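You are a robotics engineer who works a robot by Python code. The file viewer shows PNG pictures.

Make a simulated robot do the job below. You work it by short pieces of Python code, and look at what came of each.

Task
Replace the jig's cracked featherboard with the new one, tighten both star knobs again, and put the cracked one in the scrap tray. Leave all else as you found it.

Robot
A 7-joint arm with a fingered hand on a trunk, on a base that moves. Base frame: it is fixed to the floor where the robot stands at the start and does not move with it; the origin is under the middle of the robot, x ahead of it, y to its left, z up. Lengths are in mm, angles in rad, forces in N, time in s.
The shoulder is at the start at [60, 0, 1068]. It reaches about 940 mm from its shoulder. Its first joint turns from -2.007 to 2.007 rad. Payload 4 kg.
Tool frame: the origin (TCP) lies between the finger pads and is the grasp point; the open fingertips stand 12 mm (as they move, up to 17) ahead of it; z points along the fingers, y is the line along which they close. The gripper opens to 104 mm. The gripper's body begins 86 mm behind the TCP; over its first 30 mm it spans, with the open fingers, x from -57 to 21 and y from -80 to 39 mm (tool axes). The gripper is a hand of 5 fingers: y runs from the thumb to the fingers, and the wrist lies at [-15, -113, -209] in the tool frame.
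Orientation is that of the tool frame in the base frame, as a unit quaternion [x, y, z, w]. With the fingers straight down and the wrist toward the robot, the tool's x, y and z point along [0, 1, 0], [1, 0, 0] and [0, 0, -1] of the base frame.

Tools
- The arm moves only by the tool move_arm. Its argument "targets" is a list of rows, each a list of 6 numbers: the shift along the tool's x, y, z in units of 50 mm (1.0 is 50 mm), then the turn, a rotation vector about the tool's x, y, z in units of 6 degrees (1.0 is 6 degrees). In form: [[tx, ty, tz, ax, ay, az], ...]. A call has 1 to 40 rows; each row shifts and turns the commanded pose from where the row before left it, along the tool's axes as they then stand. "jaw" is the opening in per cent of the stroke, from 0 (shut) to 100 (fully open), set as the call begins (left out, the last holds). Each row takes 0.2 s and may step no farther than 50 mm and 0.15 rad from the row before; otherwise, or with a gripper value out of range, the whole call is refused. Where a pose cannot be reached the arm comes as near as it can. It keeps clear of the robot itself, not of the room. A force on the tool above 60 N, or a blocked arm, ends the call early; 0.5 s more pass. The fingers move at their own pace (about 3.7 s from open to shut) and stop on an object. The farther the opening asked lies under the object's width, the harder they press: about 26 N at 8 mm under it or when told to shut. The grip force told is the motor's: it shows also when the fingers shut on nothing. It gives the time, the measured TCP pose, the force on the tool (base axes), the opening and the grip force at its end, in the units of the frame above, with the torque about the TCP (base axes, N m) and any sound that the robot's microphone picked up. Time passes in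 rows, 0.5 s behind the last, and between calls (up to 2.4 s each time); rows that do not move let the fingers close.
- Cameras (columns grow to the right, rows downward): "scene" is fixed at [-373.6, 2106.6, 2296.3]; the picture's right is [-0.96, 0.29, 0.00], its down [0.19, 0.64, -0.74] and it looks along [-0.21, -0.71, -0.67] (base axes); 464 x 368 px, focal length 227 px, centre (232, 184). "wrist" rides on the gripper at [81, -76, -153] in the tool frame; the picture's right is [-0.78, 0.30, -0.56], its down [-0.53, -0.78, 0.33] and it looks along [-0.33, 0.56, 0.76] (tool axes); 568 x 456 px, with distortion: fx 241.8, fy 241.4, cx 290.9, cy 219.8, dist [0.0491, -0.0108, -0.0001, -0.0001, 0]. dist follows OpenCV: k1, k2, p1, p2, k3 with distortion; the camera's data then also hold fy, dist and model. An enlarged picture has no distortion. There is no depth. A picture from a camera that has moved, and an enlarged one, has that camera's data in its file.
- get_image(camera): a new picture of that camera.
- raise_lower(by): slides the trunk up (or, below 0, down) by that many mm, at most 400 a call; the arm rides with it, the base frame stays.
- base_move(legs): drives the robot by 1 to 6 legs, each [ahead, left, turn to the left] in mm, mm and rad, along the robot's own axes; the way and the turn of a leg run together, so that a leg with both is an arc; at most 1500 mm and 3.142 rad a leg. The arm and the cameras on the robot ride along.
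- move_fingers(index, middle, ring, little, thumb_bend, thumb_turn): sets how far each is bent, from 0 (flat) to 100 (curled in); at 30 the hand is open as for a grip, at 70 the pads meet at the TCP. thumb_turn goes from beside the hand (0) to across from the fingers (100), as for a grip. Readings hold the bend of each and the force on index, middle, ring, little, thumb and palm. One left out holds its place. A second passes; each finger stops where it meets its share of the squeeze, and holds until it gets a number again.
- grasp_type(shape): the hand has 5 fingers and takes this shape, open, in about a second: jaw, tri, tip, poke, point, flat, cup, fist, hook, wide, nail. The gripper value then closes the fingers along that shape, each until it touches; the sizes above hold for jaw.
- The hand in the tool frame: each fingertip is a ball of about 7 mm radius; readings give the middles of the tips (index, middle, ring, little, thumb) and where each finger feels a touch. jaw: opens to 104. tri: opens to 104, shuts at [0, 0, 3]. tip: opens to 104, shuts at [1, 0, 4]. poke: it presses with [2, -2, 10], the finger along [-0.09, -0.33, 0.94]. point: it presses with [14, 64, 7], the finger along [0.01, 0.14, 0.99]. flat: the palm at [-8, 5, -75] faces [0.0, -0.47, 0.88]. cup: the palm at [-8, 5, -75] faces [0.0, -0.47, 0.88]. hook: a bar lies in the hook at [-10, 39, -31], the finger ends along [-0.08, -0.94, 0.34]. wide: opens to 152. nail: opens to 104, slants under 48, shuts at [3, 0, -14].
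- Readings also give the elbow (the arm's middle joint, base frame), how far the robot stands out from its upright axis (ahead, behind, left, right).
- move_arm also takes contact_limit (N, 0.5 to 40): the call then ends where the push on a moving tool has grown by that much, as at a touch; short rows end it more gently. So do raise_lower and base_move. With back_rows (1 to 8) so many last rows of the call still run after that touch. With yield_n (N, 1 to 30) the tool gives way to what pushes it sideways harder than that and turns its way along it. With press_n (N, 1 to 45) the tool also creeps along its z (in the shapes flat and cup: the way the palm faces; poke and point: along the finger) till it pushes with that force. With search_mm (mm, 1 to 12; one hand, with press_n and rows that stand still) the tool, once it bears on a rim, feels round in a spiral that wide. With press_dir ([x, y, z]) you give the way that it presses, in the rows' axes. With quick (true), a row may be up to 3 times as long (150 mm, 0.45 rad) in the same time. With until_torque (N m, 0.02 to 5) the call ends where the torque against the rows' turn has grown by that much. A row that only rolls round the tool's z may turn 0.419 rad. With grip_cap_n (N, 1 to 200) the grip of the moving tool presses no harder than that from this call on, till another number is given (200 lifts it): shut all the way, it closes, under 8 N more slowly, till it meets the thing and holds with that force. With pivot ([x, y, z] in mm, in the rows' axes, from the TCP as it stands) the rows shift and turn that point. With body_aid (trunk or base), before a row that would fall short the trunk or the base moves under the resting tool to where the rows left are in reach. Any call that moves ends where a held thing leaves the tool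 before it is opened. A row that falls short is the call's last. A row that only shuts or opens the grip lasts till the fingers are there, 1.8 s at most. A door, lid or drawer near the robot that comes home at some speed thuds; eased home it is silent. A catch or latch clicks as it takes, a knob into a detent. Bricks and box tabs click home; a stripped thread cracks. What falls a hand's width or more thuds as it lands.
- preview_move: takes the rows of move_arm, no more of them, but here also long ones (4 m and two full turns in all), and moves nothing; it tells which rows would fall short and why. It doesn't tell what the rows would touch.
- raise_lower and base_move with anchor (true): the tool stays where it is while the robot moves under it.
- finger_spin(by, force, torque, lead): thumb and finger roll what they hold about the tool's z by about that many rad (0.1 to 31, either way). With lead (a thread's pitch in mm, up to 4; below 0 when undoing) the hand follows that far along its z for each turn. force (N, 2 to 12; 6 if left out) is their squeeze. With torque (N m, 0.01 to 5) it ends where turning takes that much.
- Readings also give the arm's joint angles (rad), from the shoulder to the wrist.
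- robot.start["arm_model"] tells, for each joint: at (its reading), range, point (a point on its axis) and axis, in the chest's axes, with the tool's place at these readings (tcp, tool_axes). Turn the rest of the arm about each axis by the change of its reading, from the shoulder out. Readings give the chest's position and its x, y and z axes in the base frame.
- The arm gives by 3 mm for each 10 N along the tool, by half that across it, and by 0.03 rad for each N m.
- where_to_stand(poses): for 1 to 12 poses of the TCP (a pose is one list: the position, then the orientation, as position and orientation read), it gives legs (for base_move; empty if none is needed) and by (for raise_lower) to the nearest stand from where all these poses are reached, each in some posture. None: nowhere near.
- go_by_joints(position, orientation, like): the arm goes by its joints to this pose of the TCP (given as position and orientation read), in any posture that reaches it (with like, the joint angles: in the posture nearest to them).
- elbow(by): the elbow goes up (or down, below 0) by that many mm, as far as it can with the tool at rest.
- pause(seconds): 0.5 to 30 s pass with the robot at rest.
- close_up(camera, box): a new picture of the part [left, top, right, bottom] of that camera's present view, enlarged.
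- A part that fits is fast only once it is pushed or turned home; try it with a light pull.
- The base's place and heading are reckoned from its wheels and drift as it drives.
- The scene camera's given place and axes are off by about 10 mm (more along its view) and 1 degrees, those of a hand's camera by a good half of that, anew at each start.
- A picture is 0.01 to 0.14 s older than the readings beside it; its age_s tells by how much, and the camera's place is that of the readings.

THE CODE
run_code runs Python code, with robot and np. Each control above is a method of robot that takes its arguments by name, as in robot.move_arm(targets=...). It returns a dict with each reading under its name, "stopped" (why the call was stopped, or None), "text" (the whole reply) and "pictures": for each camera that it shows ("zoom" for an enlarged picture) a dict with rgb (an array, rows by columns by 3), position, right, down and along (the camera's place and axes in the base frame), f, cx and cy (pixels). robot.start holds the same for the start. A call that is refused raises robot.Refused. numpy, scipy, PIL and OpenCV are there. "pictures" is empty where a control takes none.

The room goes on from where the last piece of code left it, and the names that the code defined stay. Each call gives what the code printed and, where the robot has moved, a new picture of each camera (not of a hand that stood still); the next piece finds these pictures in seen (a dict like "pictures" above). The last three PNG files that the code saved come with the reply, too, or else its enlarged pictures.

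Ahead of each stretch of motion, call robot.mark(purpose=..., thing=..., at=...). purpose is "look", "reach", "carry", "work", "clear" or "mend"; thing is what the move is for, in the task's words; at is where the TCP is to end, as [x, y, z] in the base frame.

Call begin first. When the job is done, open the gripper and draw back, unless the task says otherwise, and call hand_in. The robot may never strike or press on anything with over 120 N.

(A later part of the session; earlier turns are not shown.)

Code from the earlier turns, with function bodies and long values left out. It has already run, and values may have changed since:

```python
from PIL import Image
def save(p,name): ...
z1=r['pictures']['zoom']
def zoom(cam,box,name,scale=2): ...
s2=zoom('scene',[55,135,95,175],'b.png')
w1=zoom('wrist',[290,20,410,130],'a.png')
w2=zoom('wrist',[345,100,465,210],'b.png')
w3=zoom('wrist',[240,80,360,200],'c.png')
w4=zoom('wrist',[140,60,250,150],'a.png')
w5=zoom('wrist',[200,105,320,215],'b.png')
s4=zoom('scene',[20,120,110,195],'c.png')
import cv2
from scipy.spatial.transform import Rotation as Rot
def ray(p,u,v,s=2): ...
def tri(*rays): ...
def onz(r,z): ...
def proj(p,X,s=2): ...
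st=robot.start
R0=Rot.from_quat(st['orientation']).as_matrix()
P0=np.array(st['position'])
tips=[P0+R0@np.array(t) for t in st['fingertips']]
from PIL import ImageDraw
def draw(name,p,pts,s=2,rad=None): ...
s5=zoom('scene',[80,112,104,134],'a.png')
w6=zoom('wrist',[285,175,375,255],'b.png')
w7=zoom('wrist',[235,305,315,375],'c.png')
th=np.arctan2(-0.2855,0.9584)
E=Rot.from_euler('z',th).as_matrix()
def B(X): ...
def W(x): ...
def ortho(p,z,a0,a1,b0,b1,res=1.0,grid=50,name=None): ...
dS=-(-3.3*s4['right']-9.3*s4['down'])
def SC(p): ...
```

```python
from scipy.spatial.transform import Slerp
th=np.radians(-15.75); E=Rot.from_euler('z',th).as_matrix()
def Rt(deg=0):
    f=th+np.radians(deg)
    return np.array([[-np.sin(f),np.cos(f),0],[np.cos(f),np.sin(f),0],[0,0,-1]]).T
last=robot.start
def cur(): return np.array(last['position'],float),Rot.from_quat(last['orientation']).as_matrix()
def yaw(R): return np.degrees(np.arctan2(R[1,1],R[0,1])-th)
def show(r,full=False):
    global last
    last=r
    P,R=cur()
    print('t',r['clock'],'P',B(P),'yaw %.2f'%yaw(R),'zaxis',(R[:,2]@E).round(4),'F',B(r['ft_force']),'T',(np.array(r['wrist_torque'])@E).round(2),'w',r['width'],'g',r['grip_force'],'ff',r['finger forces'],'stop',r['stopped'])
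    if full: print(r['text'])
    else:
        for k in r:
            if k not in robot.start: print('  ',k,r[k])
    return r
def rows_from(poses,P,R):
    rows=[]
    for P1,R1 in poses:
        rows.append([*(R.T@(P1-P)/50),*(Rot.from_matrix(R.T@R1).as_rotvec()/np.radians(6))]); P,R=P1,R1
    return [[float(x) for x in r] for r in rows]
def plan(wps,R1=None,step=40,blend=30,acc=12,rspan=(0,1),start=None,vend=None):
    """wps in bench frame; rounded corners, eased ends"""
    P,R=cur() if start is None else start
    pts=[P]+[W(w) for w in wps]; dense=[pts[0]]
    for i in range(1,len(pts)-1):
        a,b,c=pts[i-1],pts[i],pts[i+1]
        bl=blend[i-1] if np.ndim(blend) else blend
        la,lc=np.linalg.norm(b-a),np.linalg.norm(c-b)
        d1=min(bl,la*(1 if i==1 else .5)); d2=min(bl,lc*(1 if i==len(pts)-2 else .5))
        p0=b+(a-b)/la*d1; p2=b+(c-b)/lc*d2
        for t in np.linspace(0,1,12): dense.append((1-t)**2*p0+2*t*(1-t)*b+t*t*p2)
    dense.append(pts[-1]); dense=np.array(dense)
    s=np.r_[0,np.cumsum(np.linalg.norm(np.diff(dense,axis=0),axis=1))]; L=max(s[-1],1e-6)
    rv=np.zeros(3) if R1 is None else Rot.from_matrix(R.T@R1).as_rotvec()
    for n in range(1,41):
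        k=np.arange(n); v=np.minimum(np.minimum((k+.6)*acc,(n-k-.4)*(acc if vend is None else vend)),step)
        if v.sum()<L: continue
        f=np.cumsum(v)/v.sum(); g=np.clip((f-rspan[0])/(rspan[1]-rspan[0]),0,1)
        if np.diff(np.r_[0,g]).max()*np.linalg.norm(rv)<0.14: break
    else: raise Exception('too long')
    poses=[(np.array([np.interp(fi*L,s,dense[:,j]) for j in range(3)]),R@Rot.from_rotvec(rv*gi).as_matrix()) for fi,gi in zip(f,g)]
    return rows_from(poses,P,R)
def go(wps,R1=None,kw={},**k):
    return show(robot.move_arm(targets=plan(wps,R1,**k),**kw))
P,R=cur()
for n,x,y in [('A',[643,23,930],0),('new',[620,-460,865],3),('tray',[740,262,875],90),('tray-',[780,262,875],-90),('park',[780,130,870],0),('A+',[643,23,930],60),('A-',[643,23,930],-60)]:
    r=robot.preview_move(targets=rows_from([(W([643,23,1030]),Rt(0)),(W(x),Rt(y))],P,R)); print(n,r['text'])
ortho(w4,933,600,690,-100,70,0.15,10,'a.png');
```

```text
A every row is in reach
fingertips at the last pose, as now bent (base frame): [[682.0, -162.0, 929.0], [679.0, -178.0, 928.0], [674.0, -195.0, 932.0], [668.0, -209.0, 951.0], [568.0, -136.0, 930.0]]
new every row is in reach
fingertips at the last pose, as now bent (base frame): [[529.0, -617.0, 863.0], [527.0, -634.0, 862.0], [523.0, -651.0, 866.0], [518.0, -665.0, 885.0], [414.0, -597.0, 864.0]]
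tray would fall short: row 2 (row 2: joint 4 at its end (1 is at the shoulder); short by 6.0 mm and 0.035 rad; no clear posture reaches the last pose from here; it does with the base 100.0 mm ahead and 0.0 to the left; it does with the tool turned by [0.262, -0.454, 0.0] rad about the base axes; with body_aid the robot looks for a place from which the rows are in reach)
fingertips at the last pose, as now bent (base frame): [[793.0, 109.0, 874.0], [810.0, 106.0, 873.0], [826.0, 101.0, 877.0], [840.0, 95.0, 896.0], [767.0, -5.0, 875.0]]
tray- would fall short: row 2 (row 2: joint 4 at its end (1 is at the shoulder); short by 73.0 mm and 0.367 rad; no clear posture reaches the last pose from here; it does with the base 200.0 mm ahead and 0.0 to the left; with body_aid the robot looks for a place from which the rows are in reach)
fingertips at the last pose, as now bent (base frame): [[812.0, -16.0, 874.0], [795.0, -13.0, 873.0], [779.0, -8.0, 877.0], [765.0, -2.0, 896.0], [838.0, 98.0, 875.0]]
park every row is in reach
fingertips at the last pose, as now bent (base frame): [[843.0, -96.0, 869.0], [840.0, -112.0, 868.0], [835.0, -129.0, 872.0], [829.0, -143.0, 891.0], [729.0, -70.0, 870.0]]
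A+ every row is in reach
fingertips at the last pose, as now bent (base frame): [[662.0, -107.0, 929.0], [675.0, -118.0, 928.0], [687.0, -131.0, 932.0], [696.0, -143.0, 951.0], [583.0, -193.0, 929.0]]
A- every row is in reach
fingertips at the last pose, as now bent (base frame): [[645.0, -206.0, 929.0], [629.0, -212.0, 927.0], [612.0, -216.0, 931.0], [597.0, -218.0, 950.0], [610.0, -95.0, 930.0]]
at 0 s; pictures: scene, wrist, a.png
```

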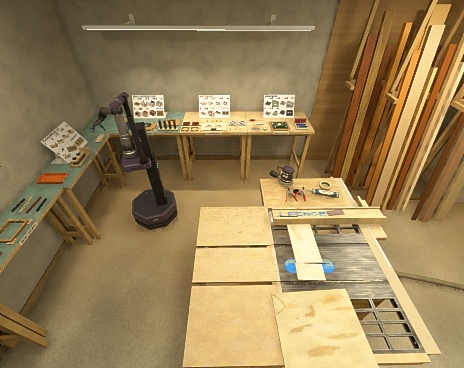

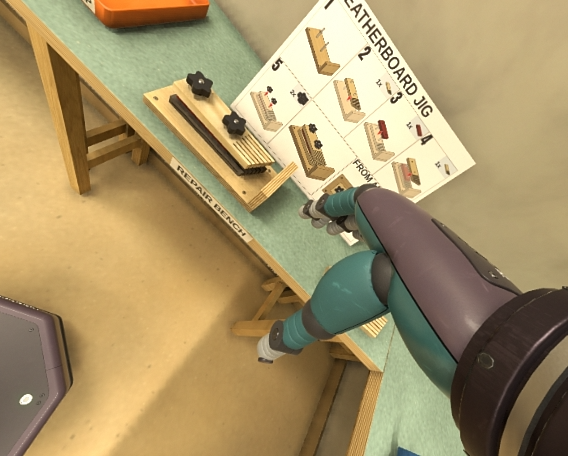

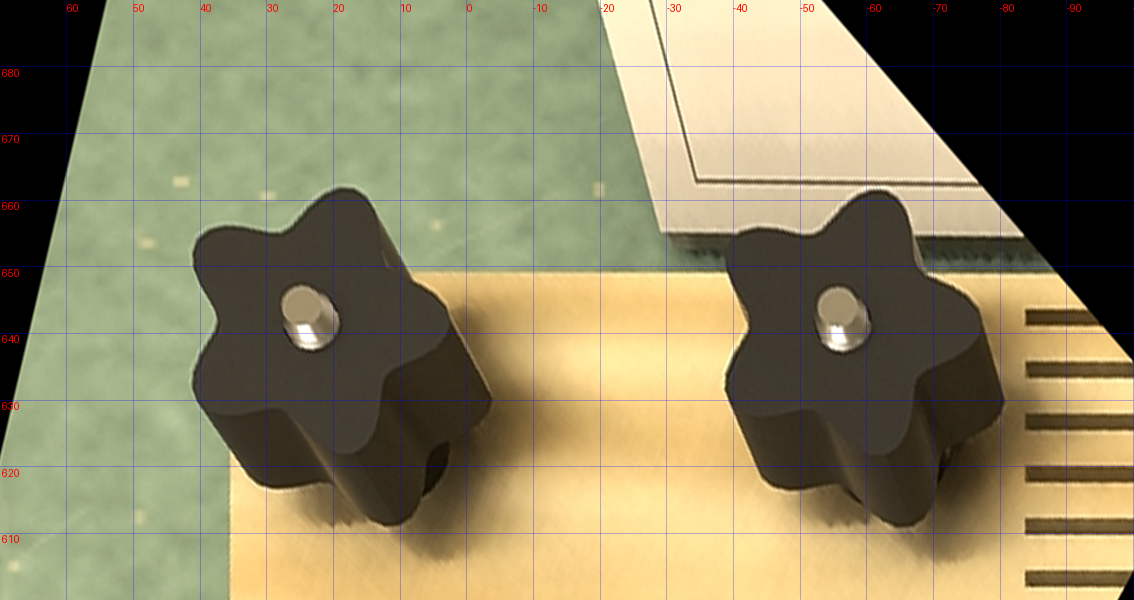

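```python
views={'0':dict(r=robot.start,z=[w4,w5,z1,w1,w2,w3,w6,w7])}
robot.mark(purpose='reach',thing='star knob',at=W([642,23,926]).tolist())
show(robot.grasp_type(shape='tip'))
r=go([[590,-90,1030]],Rt(-8),kw=dict(jaw=75))
print(r['fingertips'],r['joint angles'],r['chest position'])
```

```text
t 0.9 P [ 423.2 -226.5 1093.5] yaw 15.75 zaxis [-0.001  -0.0017 -1.    ] F [-0.6 -0.6  0.4] T [-0.    0.01 -0.05] w 103.2 g 0.0 ff [0.0, 0.1, 0.0, 0.1, 0.1, 0.0] stop None
t 4.0 P [ 589.  -88. 1032.] yaw -8.08 zaxis [ 0.  0. -1.] F [0.5 0.2 0.5] T [ 0.   -0.01 -0.02] w 76.9 g 0.1 ff [0.0, 0.0, 0.0, 0.0, 0.0, 0.0] stop None
   joints allow a turn about the tool's z of [2.443, -2.269]
[[0.1, 46.2, 3.6], [-8.6, -4.0, -46.8], [-25.5, -7.1, -55.6], [-36.7, -7.9, -60.8], [0.6, -47.4, 2.8]] [0.735, 0.346, 0.267, 1.696, -0.066, 0.469, -0.049] [1.7, -0.0, 1068.5]
at 4 s; pictures: scene, wrist
```

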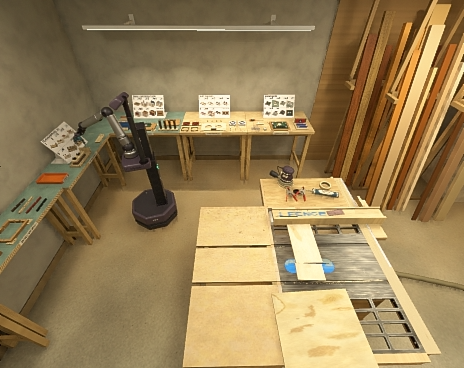

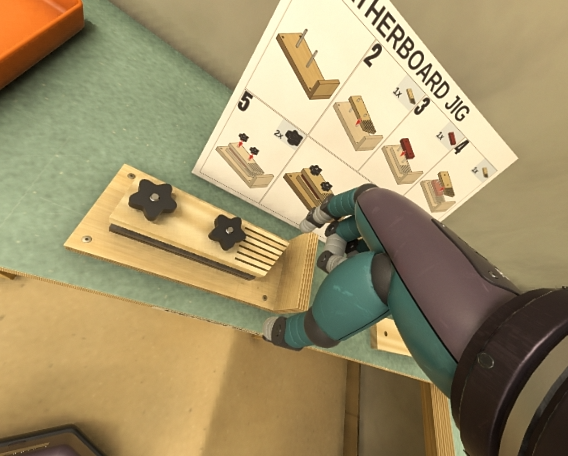

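```python
v1a=zoom('wrist',[60,155,190,260],'a.png')
v1b=zoom('wrist',[195,205,325,315],'b.png')
v1c=zoom('wrist',[185,20,385,200],'c.png')
v1d=zoom('wrist',[330,60,530,220],'/tmp/d.png')
v1i=zoom('wrist',[285,190,345,245],'/tmp/i.png')
v1t=zoom('wrist',[250,300,310,355],'/tmp/t.png')
v1n=zoom('wrist',[360,305,440,375],'/tmp/n.png')
views['1']=dict(r=last,z=[v1a,v1b,v1c,v1d,v1i,v1t,v1n],full=seen['wrist'])
print(last['text'])
```

```text
clock: 4.0
position: [543.0, -244.6, 1032.0]
orientation: [0.838, 0.546, 0.0, 0.0]
ft_force: [0.5, 0.1, 0.5]
wrist_torque: [0.0, -0.01, -0.02]
width: 76.9
grip_force: 0.1
shape: tip
bend: [39.0, 93.0, 95.0, 96.0, 41.0, 99.0]
finger forces: [0.0, 0.0, 0.0, 0.0, 0.0, 0.0]
fingertips: [[0.1, 46.2, 3.6], [-8.6, -4.0, -46.8], [-25.5, -7.1, -55.6], [-36.7, -7.9, -60.8], [0.6, -47.4, 2.8]]
joint angles: [0.735, 0.346, 0.267, 1.696, -0.066, 0.469, -0.049]
elbow: [148.3, -79.5, 1396.9]
joints allow a turn about the tool's z of: [2.443, -2.269]
trunk travel left (down, up): [-648.0, 342.0]
robot x, y, heading: [-0.7, -0.2, -0.003]
stands out: [601.0, 276.0, 276.0, 311.0]
chest position: [1.7, -0.0, 1068.5]
chest axes: [[1.0, 0.0, -0.0011], [0.0, 1.0, 0.0001], [0.0011, -0.0001, 1.0]]
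at 4 s; pictures: i.png, t.png, n.png
```

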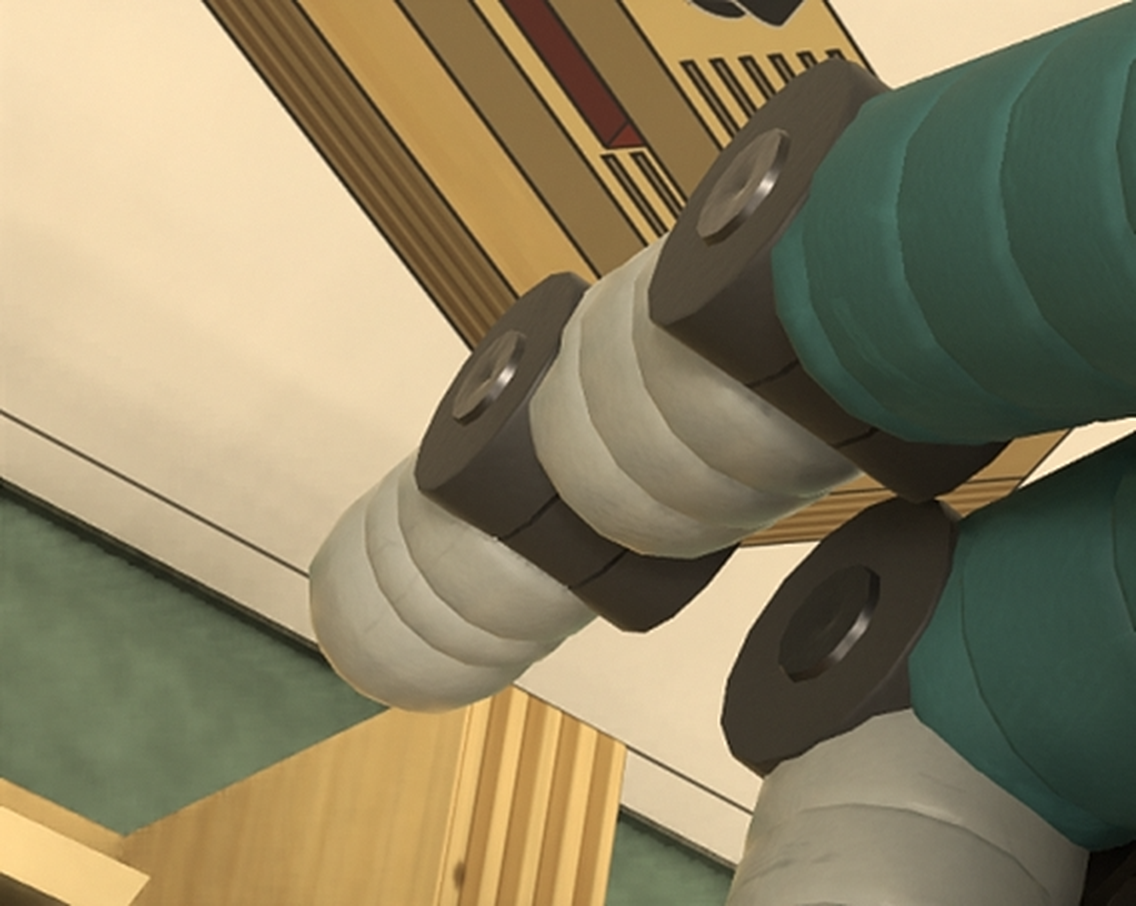

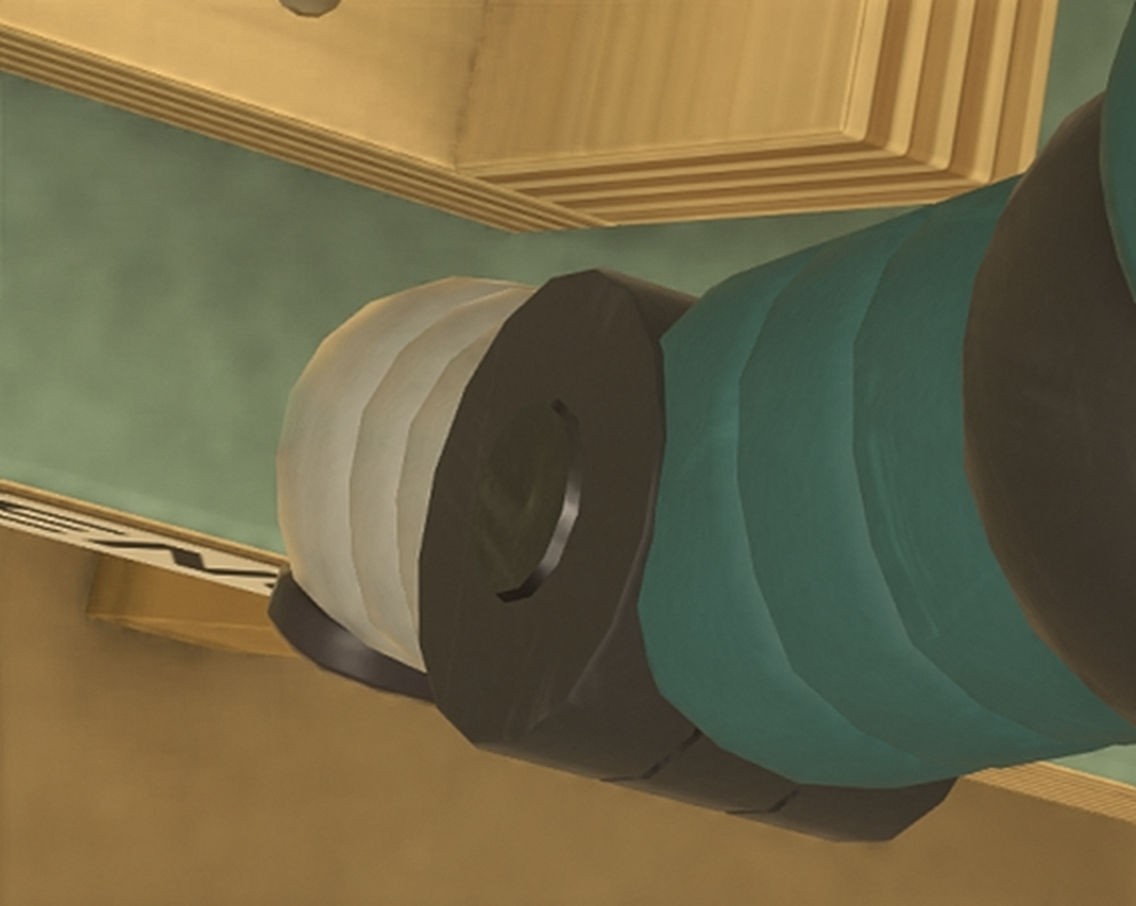

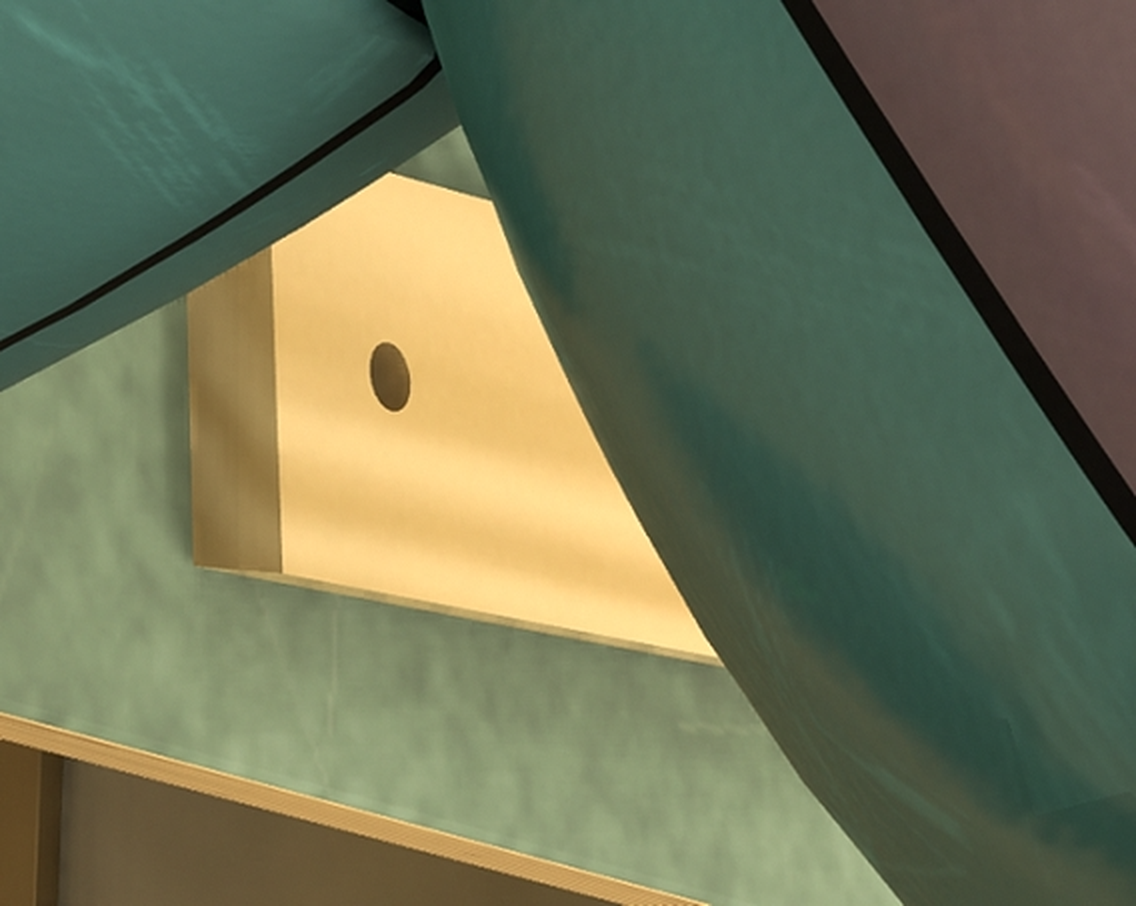

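View /workdir/runs/start0/a.png

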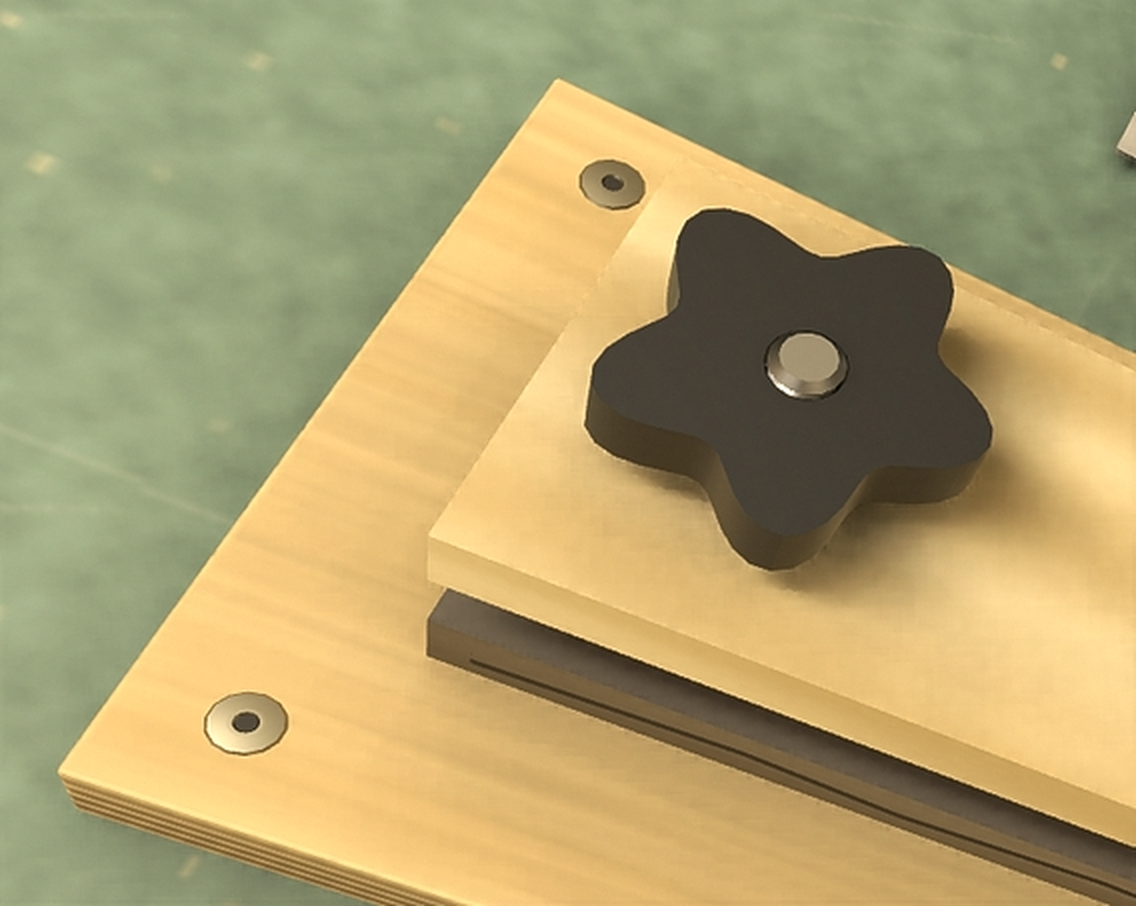

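View /workdir/runs/start0/b.png

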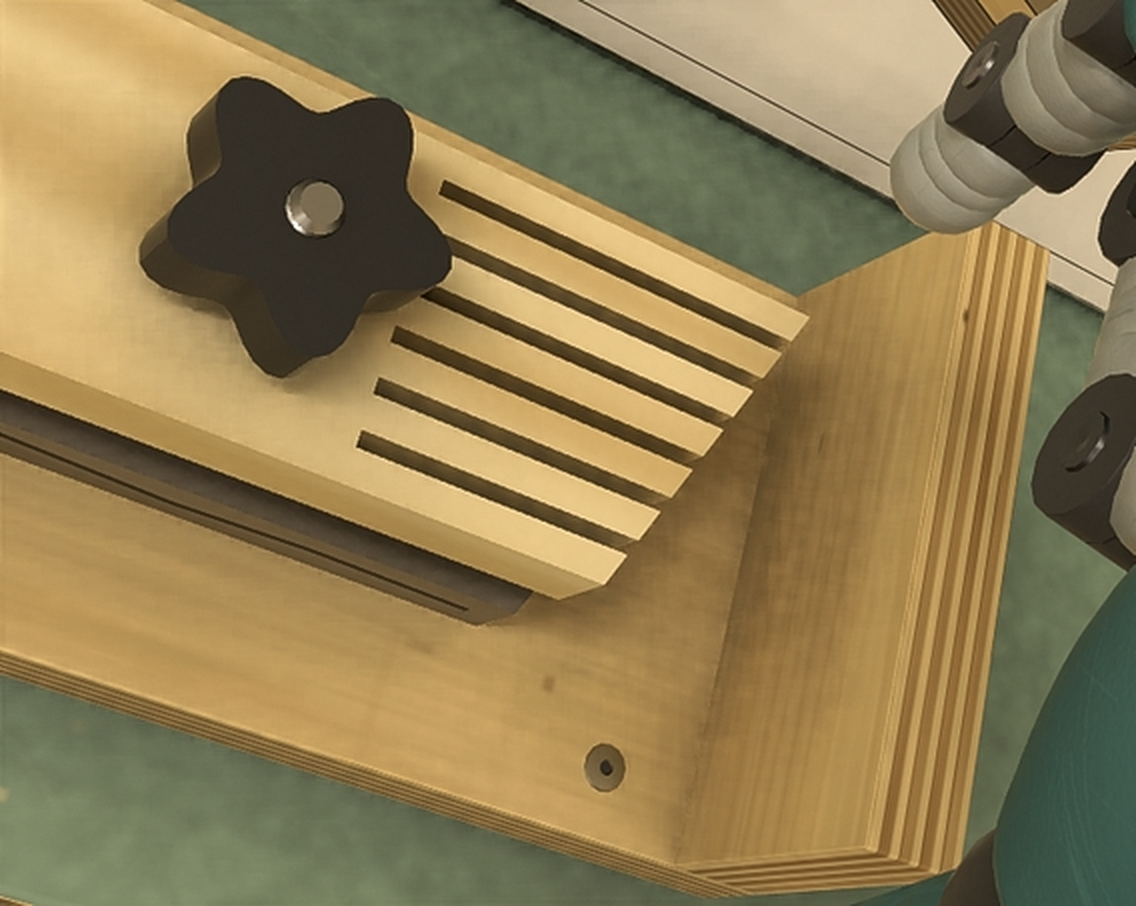

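View /workdir/runs/start0/c.png

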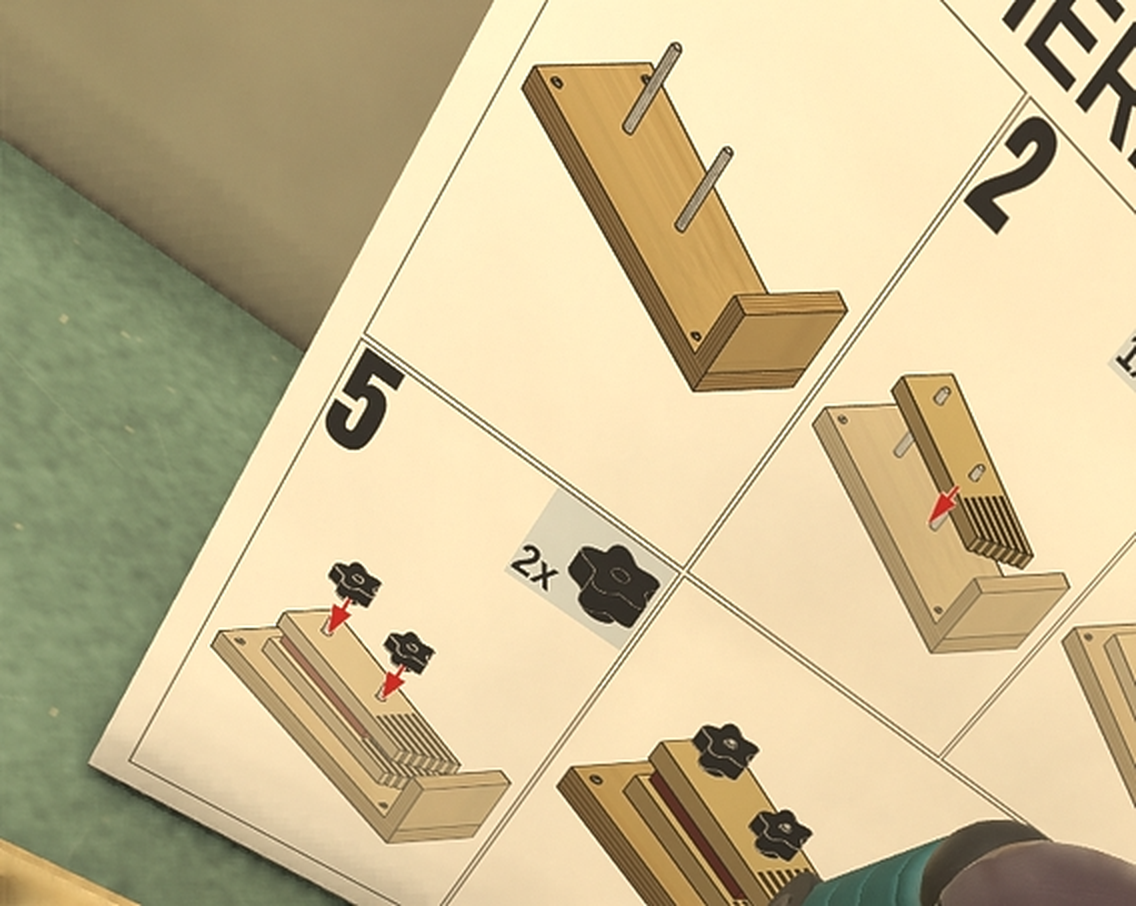

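```python
from scipy.optimize import least_squares
obs=[]
def ob(p,**k):
    for n,uv in k.items(): obs.append((n,p,np.array(uv,float)))
ob(w4,A=(634,207),B=(980,601),sFL=(177,388),baseFL=(59,349),topFL=(357,226),cb=(304,420),ct=(319,360),shc=(965,464))
ob(w5,B=(374,129),sFR=(434,718),tipB=(690,462),tipF=(468,488),knot=(418,649))
ob(w1,p1=(350,66),p2=(384,180),cross=(251,638),top2=(712,188))
ob(v1a,A=(809,357),sFL=(246,723),sBL=(612,184),baseFL=(59,771),topFL=(429,537),cb=(427,655),ct=(428,616))
ob(v1b,B=(322,204),sFR=(605,767),tipB=(809,317),tipF=(606,584),knot=(548,683))
ob(v1c,shc=(131,761),p1=(677,46),p2=(728,150),cross=(683,572),top2=(1027,94))
cal=np.zeros(7)
def C(p,c=None):
    c=cal if c is None else c
    Rc=np.array([p['right'],p['down'],p['along']]).T
    q=dict(p); q['position']=p['position']+Rc@c[:3]
    R2=Rc@Rot.from_rotvec(c[3:6]).as_matrix(); q['right'],q['down'],q['along']=R2.T
    q['f']=p['f']*(1+c[6])
    if 'fy' in p: q['fy']=p['fy']*(1+c[6])
    return q
known=[]  # (world point, picture, uv, sigma mm)
level=[['A','B'],['sFL','sFR','sBL','knot','cb'],['topFL','tipB','tipF']]
def BA(useknown=True,fs=0.003,verbose=True):
    global cal,PT
    names=sorted({n for n,p,_ in obs if len({tuple(q['position']) for m,q,_ in obs if m==n})>1})
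    X0=np.array([tri(*[ray(C(p),*uv) for m,p,uv in obs if m==n])[0] for n in names])
    O=[(names.index(n),p,uv) for n,p,uv in obs if n in names]
    vk=sorted({tuple(p['position']) for _,p,_ in O})
    def res(x):
        c=x[:7]; X=x[7:7+3*len(names)].reshape(-1,3); dv=x[7+3*len(names):].reshape(-1,6); out=[]
        cache={}
        for i,p,uv in O:
            if id(p) not in cache: cache[id(p)]=C(p,c+np.r_[dv[vk.index(tuple(p['position']))],0])
            out+=list((proj(cache[id(p)],X[i])-uv)/1.2)
        out+=list(c[:3]/np.array([5,5,8]))+list(c[3:6]/0.01)+[c[6]/fs]
        out+=list((dv/np.array([.25,.25,.25,.0007,.0007,.0007])).ravel())
        for g in level:
            z=np.array([X[names.index(n),2] for n in g if n in names]); out+=list((z-z.mean())/0.25)
        if useknown:
            for Xw,p,uv,sg in known:
                q=C(p,c); out+=list((proj(q,Xw)-uv)/(2*q['f'])*((Xw-q['position'])@q['along'])/sg)
        return np.array(out)
    s=least_squares(res,np.r_[cal,X0.ravel(),np.zeros(6*len(vk))],x_scale='jac',loss='soft_l1',f_scale=2)
    cal=s.x[:7]; X=s.x[7:7+3*len(names)].reshape(-1,3); PT=dict(zip(names,X))
    sd=np.sqrt(np.diag(np.linalg.inv(s.jac.T@s.jac)))
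    print('cal',cal.round(4),'sd',sd[:7].round(4),'rms',np.sqrt(np.mean(s.fun[:2*len(O)]**2)).round(2))
    if verbose:
        for i,n in enumerate(names): print(n,B(X[i]),sd[7+3*i:10+3*i].round(1),max(np.abs(s.fun[2*j:2*j+2]).max() for j,o in enumerate(O) if o[0]==i).round(1))
        print(s.x[7+3*len(names):].reshape(-1,6).round(4))
    if useknown and known: print('known',s.fun[-2*len(known):].round(1))
np.set_printoptions(suppress=True,linewidth=160)
BA()
P1,R1=cur(); tips1=[P1+R1@np.array(t) for t in last['fingertips']]
print([proj(C(w6),t).round() for t in tips[:4]],proj(C(w7),tips[4]),proj(C(v1i),tips1[0]),proj(C(v1t),tips1[4]))
```

```text
cal [-2.4735 -2.0412 -2.348   0.0065  0.0053 -0.0054 -0.0002] sd [4.9384 4.2731 7.5254 0.0044 0.0034 0.0052 0.0029] rms 0.45
A [638.3  25.9 940.7] [4.1 5.3 6.6] 0.3
B [638.4 -53.  940.8] [3.6 4.7 6.6] 1.2
baseFL [584.4  74.9 873.9] [4.5 5.8 6.6] 0.1
cb [611.   50.5 874.5] [4.3 5.6 6.5] 0.7
cross [798.9 -99.  981.7] [3.2 4.1 6.7] 0.6
ct [611.4  50.8 888.5] [4.3 5.6 6.6] 0.6
knot [ 606.8 -132.9  874.5] [3.4 4.1 6.5] 0.4
p1 [ 842.7  -28.5 1057.9] [3.7 4.6 6.8] 0.5
p2 [ 839.2  -49.7 1050.9] [3.5 4.5 6.8] 0.2
sFL [596.   62.4 874.6] [4.4 5.7 6.5] 0.2
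sFR [ 597.  -146.9  874.5] [3.4 4.1 6.5] 0.4
shc [735.8  -0.6 868.8] [3.8 5.  6.6] 1.0
tipB [ 666.8 -142.3  918.8] [3.1 3.9 6.6] 0.4
tipF [ 611.5 -117.8  918.9] [3.4 4.2 6.5] 0.5
top2 [ 863.9  -99.6 1093.4] [3.3 4.  6.9] 0.8
topFL [610.6  50.2 918.9] [4.3 5.6 6.5] 1.3
[[-0.0437  0.0306  0.0333 -0.0002 -0.0004  0.    ]
 [ 0.0376 -0.0357 -0.0356  0.0002  0.0004 -0.0001]]
[array([298., 385.]), array([439., 509.]), array([623., 598.]), array([915., 645.])] [443.93549306 627.92657076] [445.06734124 536.01147417] [424.57530967 500.48948511]
at 4 s; pictures: none, as the robot has not moved
```

```python
r=go([[639,25,985],[639,25,962]],Rt(-54),kw=dict(jaw=60),rspan=(0,.92))
v2a=zoom('wrist',[215,225,315,315],'a.png')
v2b=zoom('wrist',[150,150,400,400],'b.png')
tips2=[cur()[0]+cur()[1]@np.array(t) for t in last['fingertips']]
print(last['fingertips'])
```

```text
t 6.4 P [639.2  24.7 963.1] yaw -53.97 zaxis [-0.0017  0.0036 -1.    ] F [0.4 0.7 0.3] T [0.01 0.01 0.02] w 61.1 g 0.0 ff [0.2, 0.0, 0.0, 0.0, 0.0, 0.0] stop None
   joints allow a turn about the tool's z of [1.571, -3.316]
[[0.0, 37.9, 3.2], [-8.6, -4.0, -46.8], [-25.5, -7.1, -55.6], [-36.4, -8.9, -62.3], [0.5, -38.8, 3.1]]
at 6 s; pictures: scene, wrist, a.png, b.png
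```

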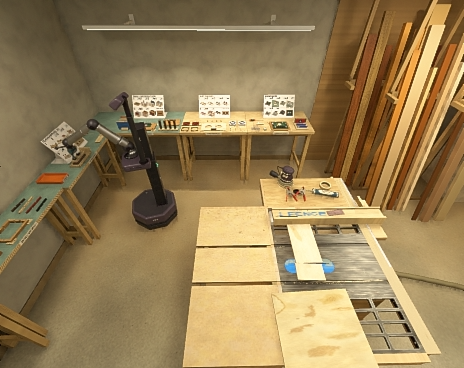

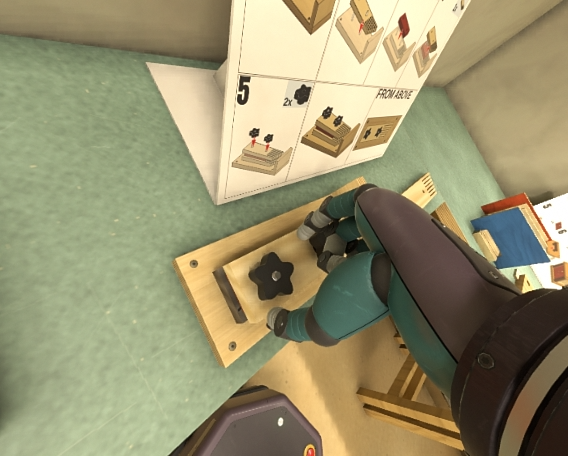

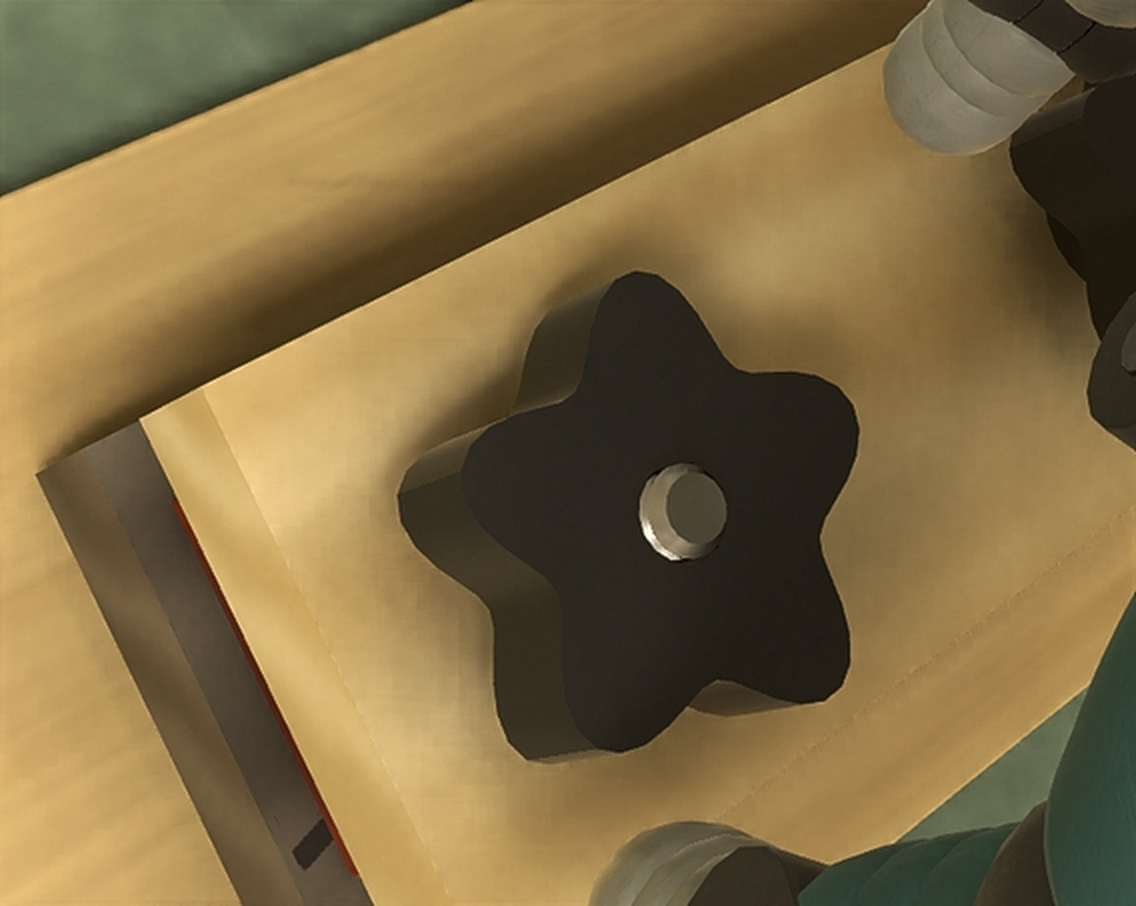

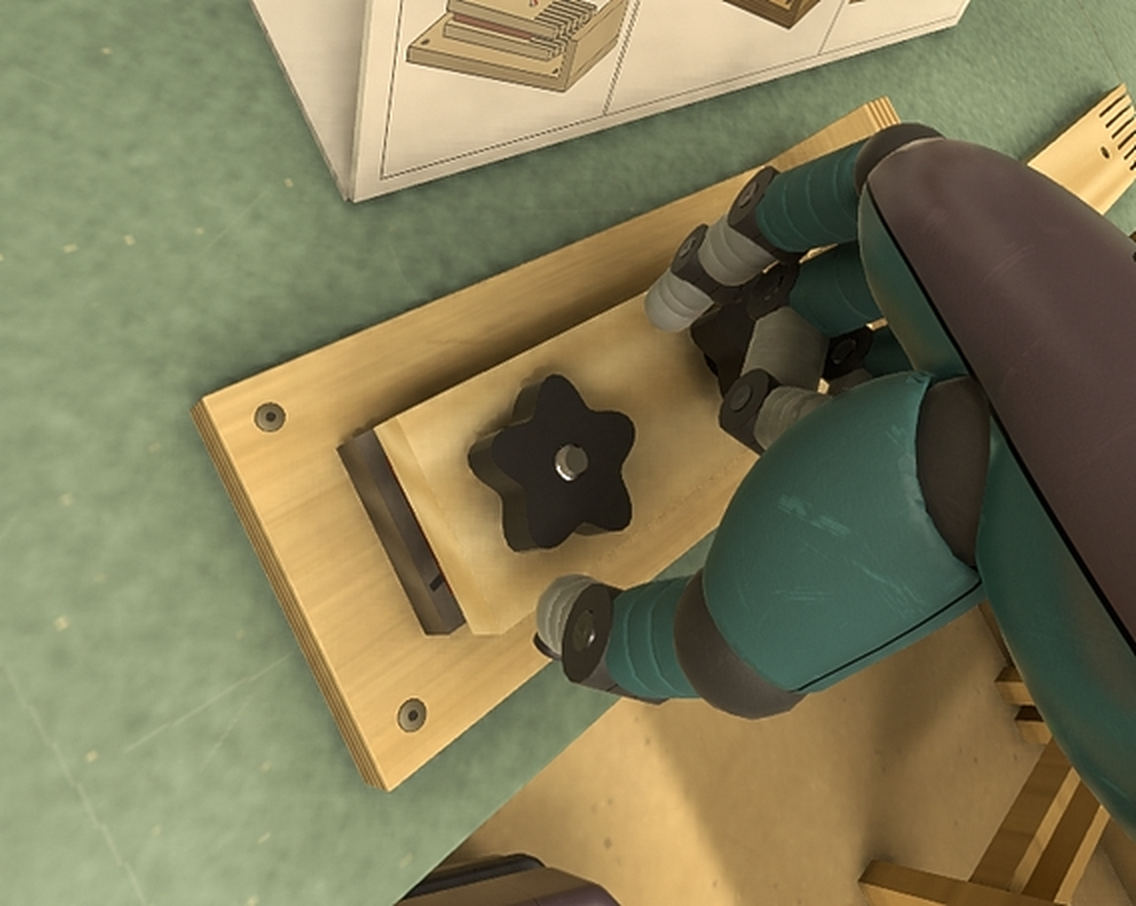

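```python
v2n=zoom('wrist',[395,160,455,215],'/tmp/n.png')
v2c=zoom('wrist',[170,250,280,372],'a.png')
v2d=zoom('wrist',[205,60,345,210],'b.png')
v2e=zoom('wrist',[245,215,335,340],'c.png')
views['2']=dict(r=last,z=[v2a,v2b,v2c,v2d,v2e,v2n],full=seen['wrist'])
```

```text
at 6 s; pictures: a.png, b.png, c.png
```

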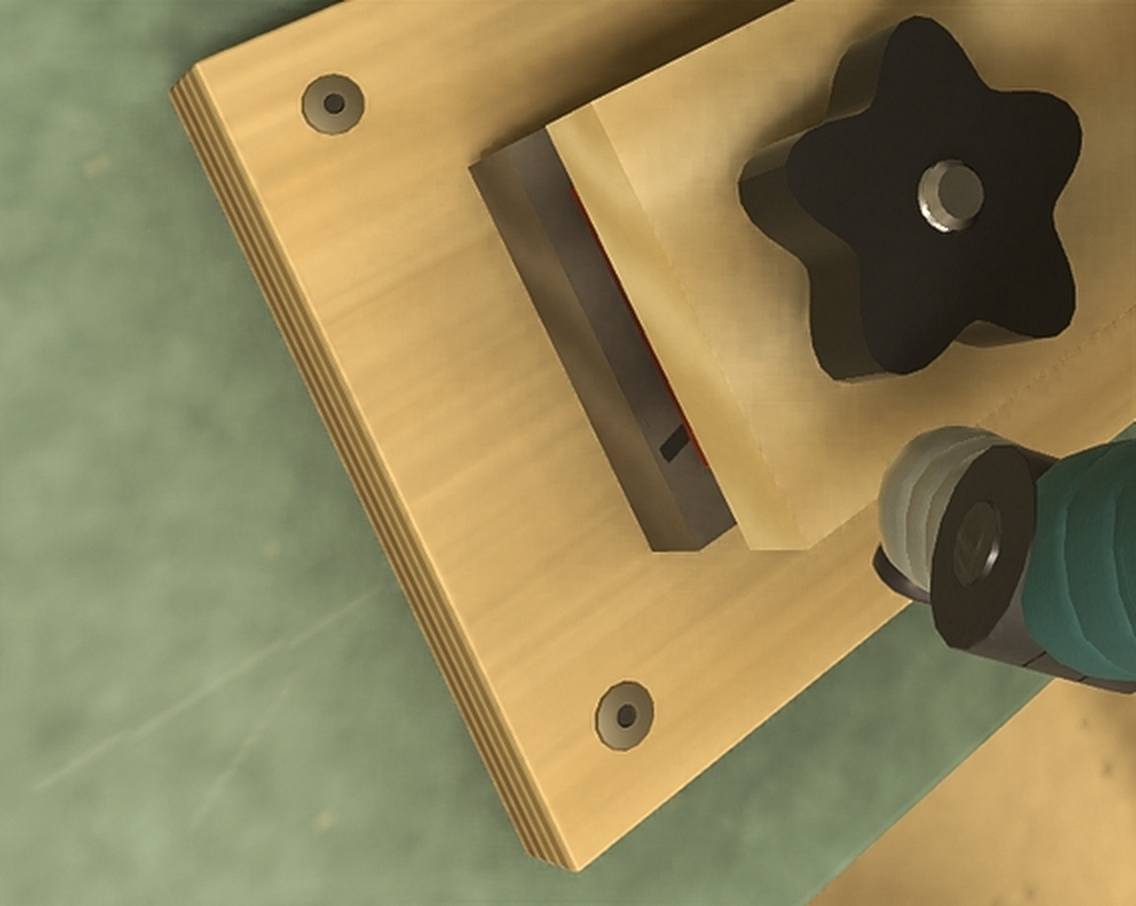

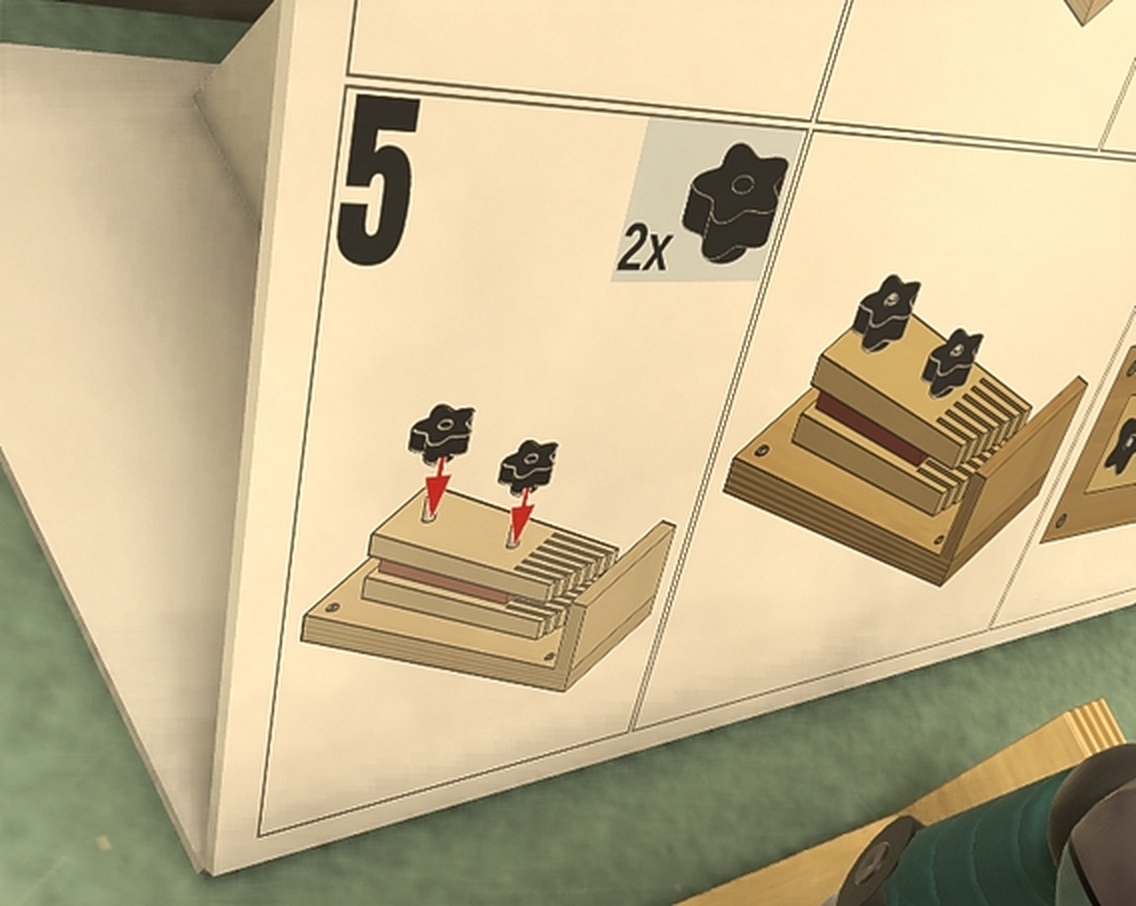

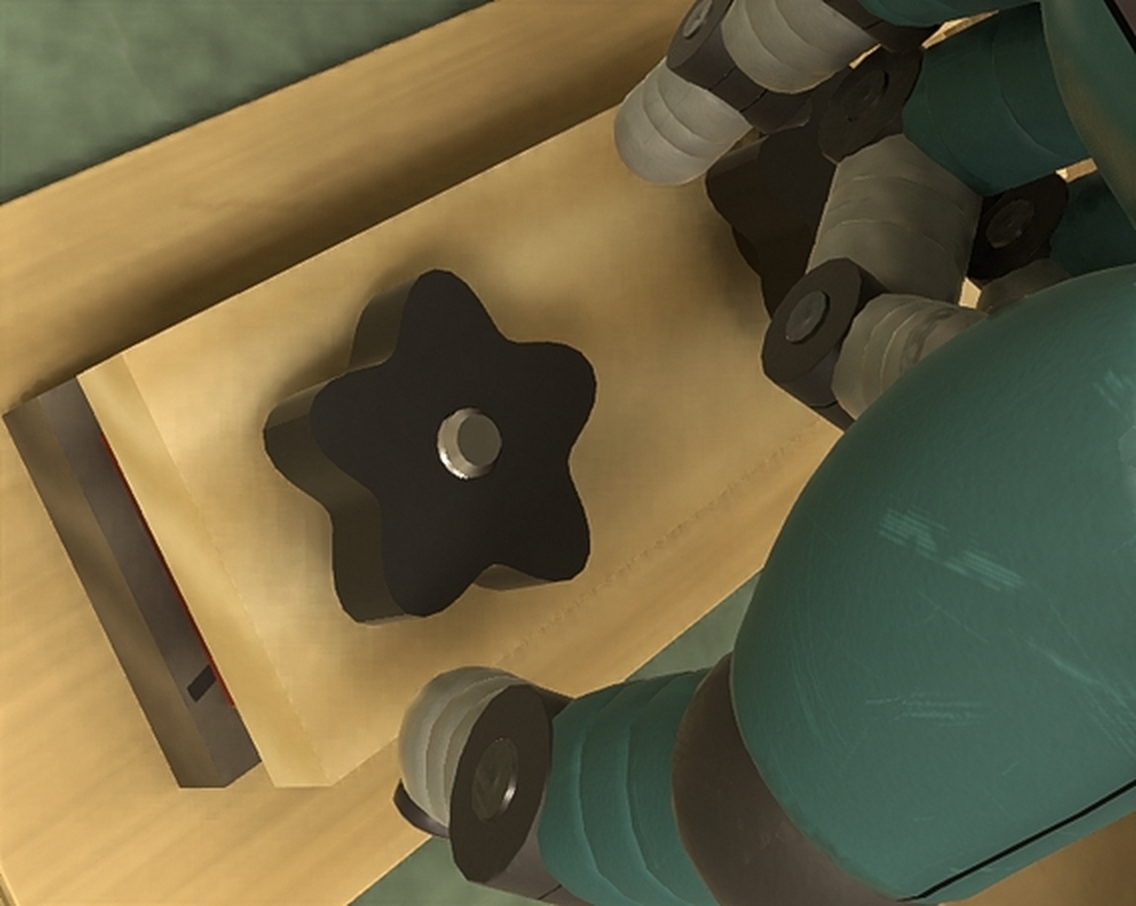

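```python
ob(v2a,A=(695,509))
ob(v2c,sBL=(333,104),sFL=(625,716),baseFL=(578,871),cb=(652,551),ct=(698,550),topFL=(807,549))
ob(v2d,shc=(259,836),cross=(812,125))
BA()
print(proj(C(v2e),tips2[0]),proj(C(v2e),tips2[4]),' seen (668,132) (478,745)')
print([proj(C(w6),t).round() for t in tips[:4]],proj(C(w7),tips[4]),proj(C(v1i),tips1[0]),proj(C(v1t),tips1[4]))
known+= [(tips2[0],v2e,np.array([668,132.]),1.5),(tips2[4],v2e,np.array([472,745.]),2),(tips1[0],v1i,np.array([432,590.]),1.5),(tips1[4],v1t,np.array([470,477.]),2),
 (tips[0],w6,np.array([295,415.]),1.5),(tips[1],w6,np.array([439,523.]),1.5),(tips[2],w6,np.array([602,610.]),1.5),(tips[4],w7,np.array([490,565.]),2)]
BA()
```

```text
cal [-3.434  -1.7271 -4.4172  0.0059  0.005  -0.0071 -0.0006] sd [3.7644 2.4711 5.2319 0.0024 0.0024 0.0027 0.0027] rms 0.51
A [637.   27.5 940.2] [1.  0.9 6.6] 0.5
B [637.2 -51.8 940.4] [0.8 0.7 6.7] 1.2
baseFL [582.5  76.3 873.5] [1.2 1.1 6.7] 0.6
cb [609.3  52.  874.1] [1.1 1.  6.7] 0.8
cross [799.  -97.8 980.9] [0.7 0.7 6.7] 0.9
ct [609.4  52.  888.6] [1.1 1.  6.7] 1.3
knot [ 605.4 -132.1  874.1] [0.8 0.7 6.7] 0.3
p1 [ 842.5  -26.9 1057.7] [1.4 0.9 6.7] 0.5
p2 [ 839.   -48.1 1050.6] [1.3 0.9 6.7] 0.2
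sBL [679.5  64.3 874.2] [1.  1.  6.7] 0.5
sFL [594.3  63.9 874.1] [1.1 1.  6.7] 0.3
sFR [ 595.5 -146.2  874.1] [0.8 0.7 6.7] 0.2
shc [734.8   0.8 867.9] [0.9 0.8 6.7] 1.0
tipB [ 665.8 -141.5  918.3] [0.7 0.6 6.7] 0.0
tipF [ 610.2 -117.   918.4] [0.8 0.7 6.7] 0.7
top2 [ 863.9  -98.3 1093.3] [1.3 0.9 6.7] 0.8
topFL [609.2  51.9 918.2] [1.1 1.  6.6] 1.7
[[-0.0075  0.0347 -0.0468 -0.0001 -0.0005  0.0005]
 [-0.1081  0.007   0.202   0.0002  0.0006 -0.0004]
 [ 0.1075 -0.0461 -0.1514 -0.0001  0.     -0.0001]]
[675.71699628 104.42149198] [460.58469604 736.81047657]  seen (668,132) (478,745)
[array([309., 381.]), array([449., 505.]), array([630., 593.]), array([920., 639.])] [466.10284846 594.86496838] [460.76794223 528.18282925] [450.42915246 465.76323554]
cal [-2.9717 -3.8913 -7.5629  0.0045  0.0073 -0.004  -0.0003] sd [0.7728 0.8706 1.6168 0.0022 0.0022 0.0023 0.0026] rms 0.49
A [638.   28.4 943.5] [0.7 0.8 1.1] 0.3
B [637.9 -51.  943.7] [0.6 0.6 1.2] 1.1
baseFL [583.8  77.4 876.7] [0.8 1.  1.1] 0.5
cb [610.5  52.9 877.3] [0.7 0.9 1.1] 0.8
cross [799.7 -97.7 984.4] [0.6 0.6 1.3] 0.8
ct [610.6  53.  891.8] [0.7 0.9 1.1] 1.3
knot [ 605.9 -131.3  877.3] [0.6 0.6 1.1] 0.3
p1 [ 843.7  -26.8 1061.2] [1.3 0.8 1.5] 0.4
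p2 [ 840.1  -48.  1054.2] [1.2 0.8 1.5] 0.2
sBL [680.7  65.  877.4] [0.8 0.8 1.1] 0.5
sFL [595.4  64.9 877.3] [0.8 0.9 1.1] 0.3
sFR [ 595.9 -145.3  877.3] [0.6 0.6 1.1] 0.2
shc [735.9   1.3 871.3] [0.7 0.7 1.2] 0.9
tipB [ 666.3 -141.   921.5] [0.6 0.5 1.2] 0.1
tipF [ 610.7 -116.2  921.6] [0.5 0.6 1.2] 0.7
top2 [ 864.9  -98.4 1097. ] [1.2 0.8 1.5] 0.7
topFL [610.3  52.9 921.4] [0.7 0.9 1.1] 1.8
[[-0.066   0.0289 -0.0541 -0.0001 -0.0007  0.0004]
 [ 0.0517 -0.0294  0.3369  0.0003  0.001  -0.0004]
 [ 0.0644  0.0571 -0.2369 -0.0003 -0.0001 -0.    ]]
known [-0.1 -1.1 -0.8 -0.   0.3 -1.1 -0.6  0.1 -0.1 -0.5 -0.4  0.1  0.5  0.1 -0.7  0.9]
at 6 s; pictures: none, as the robot has not moved
```

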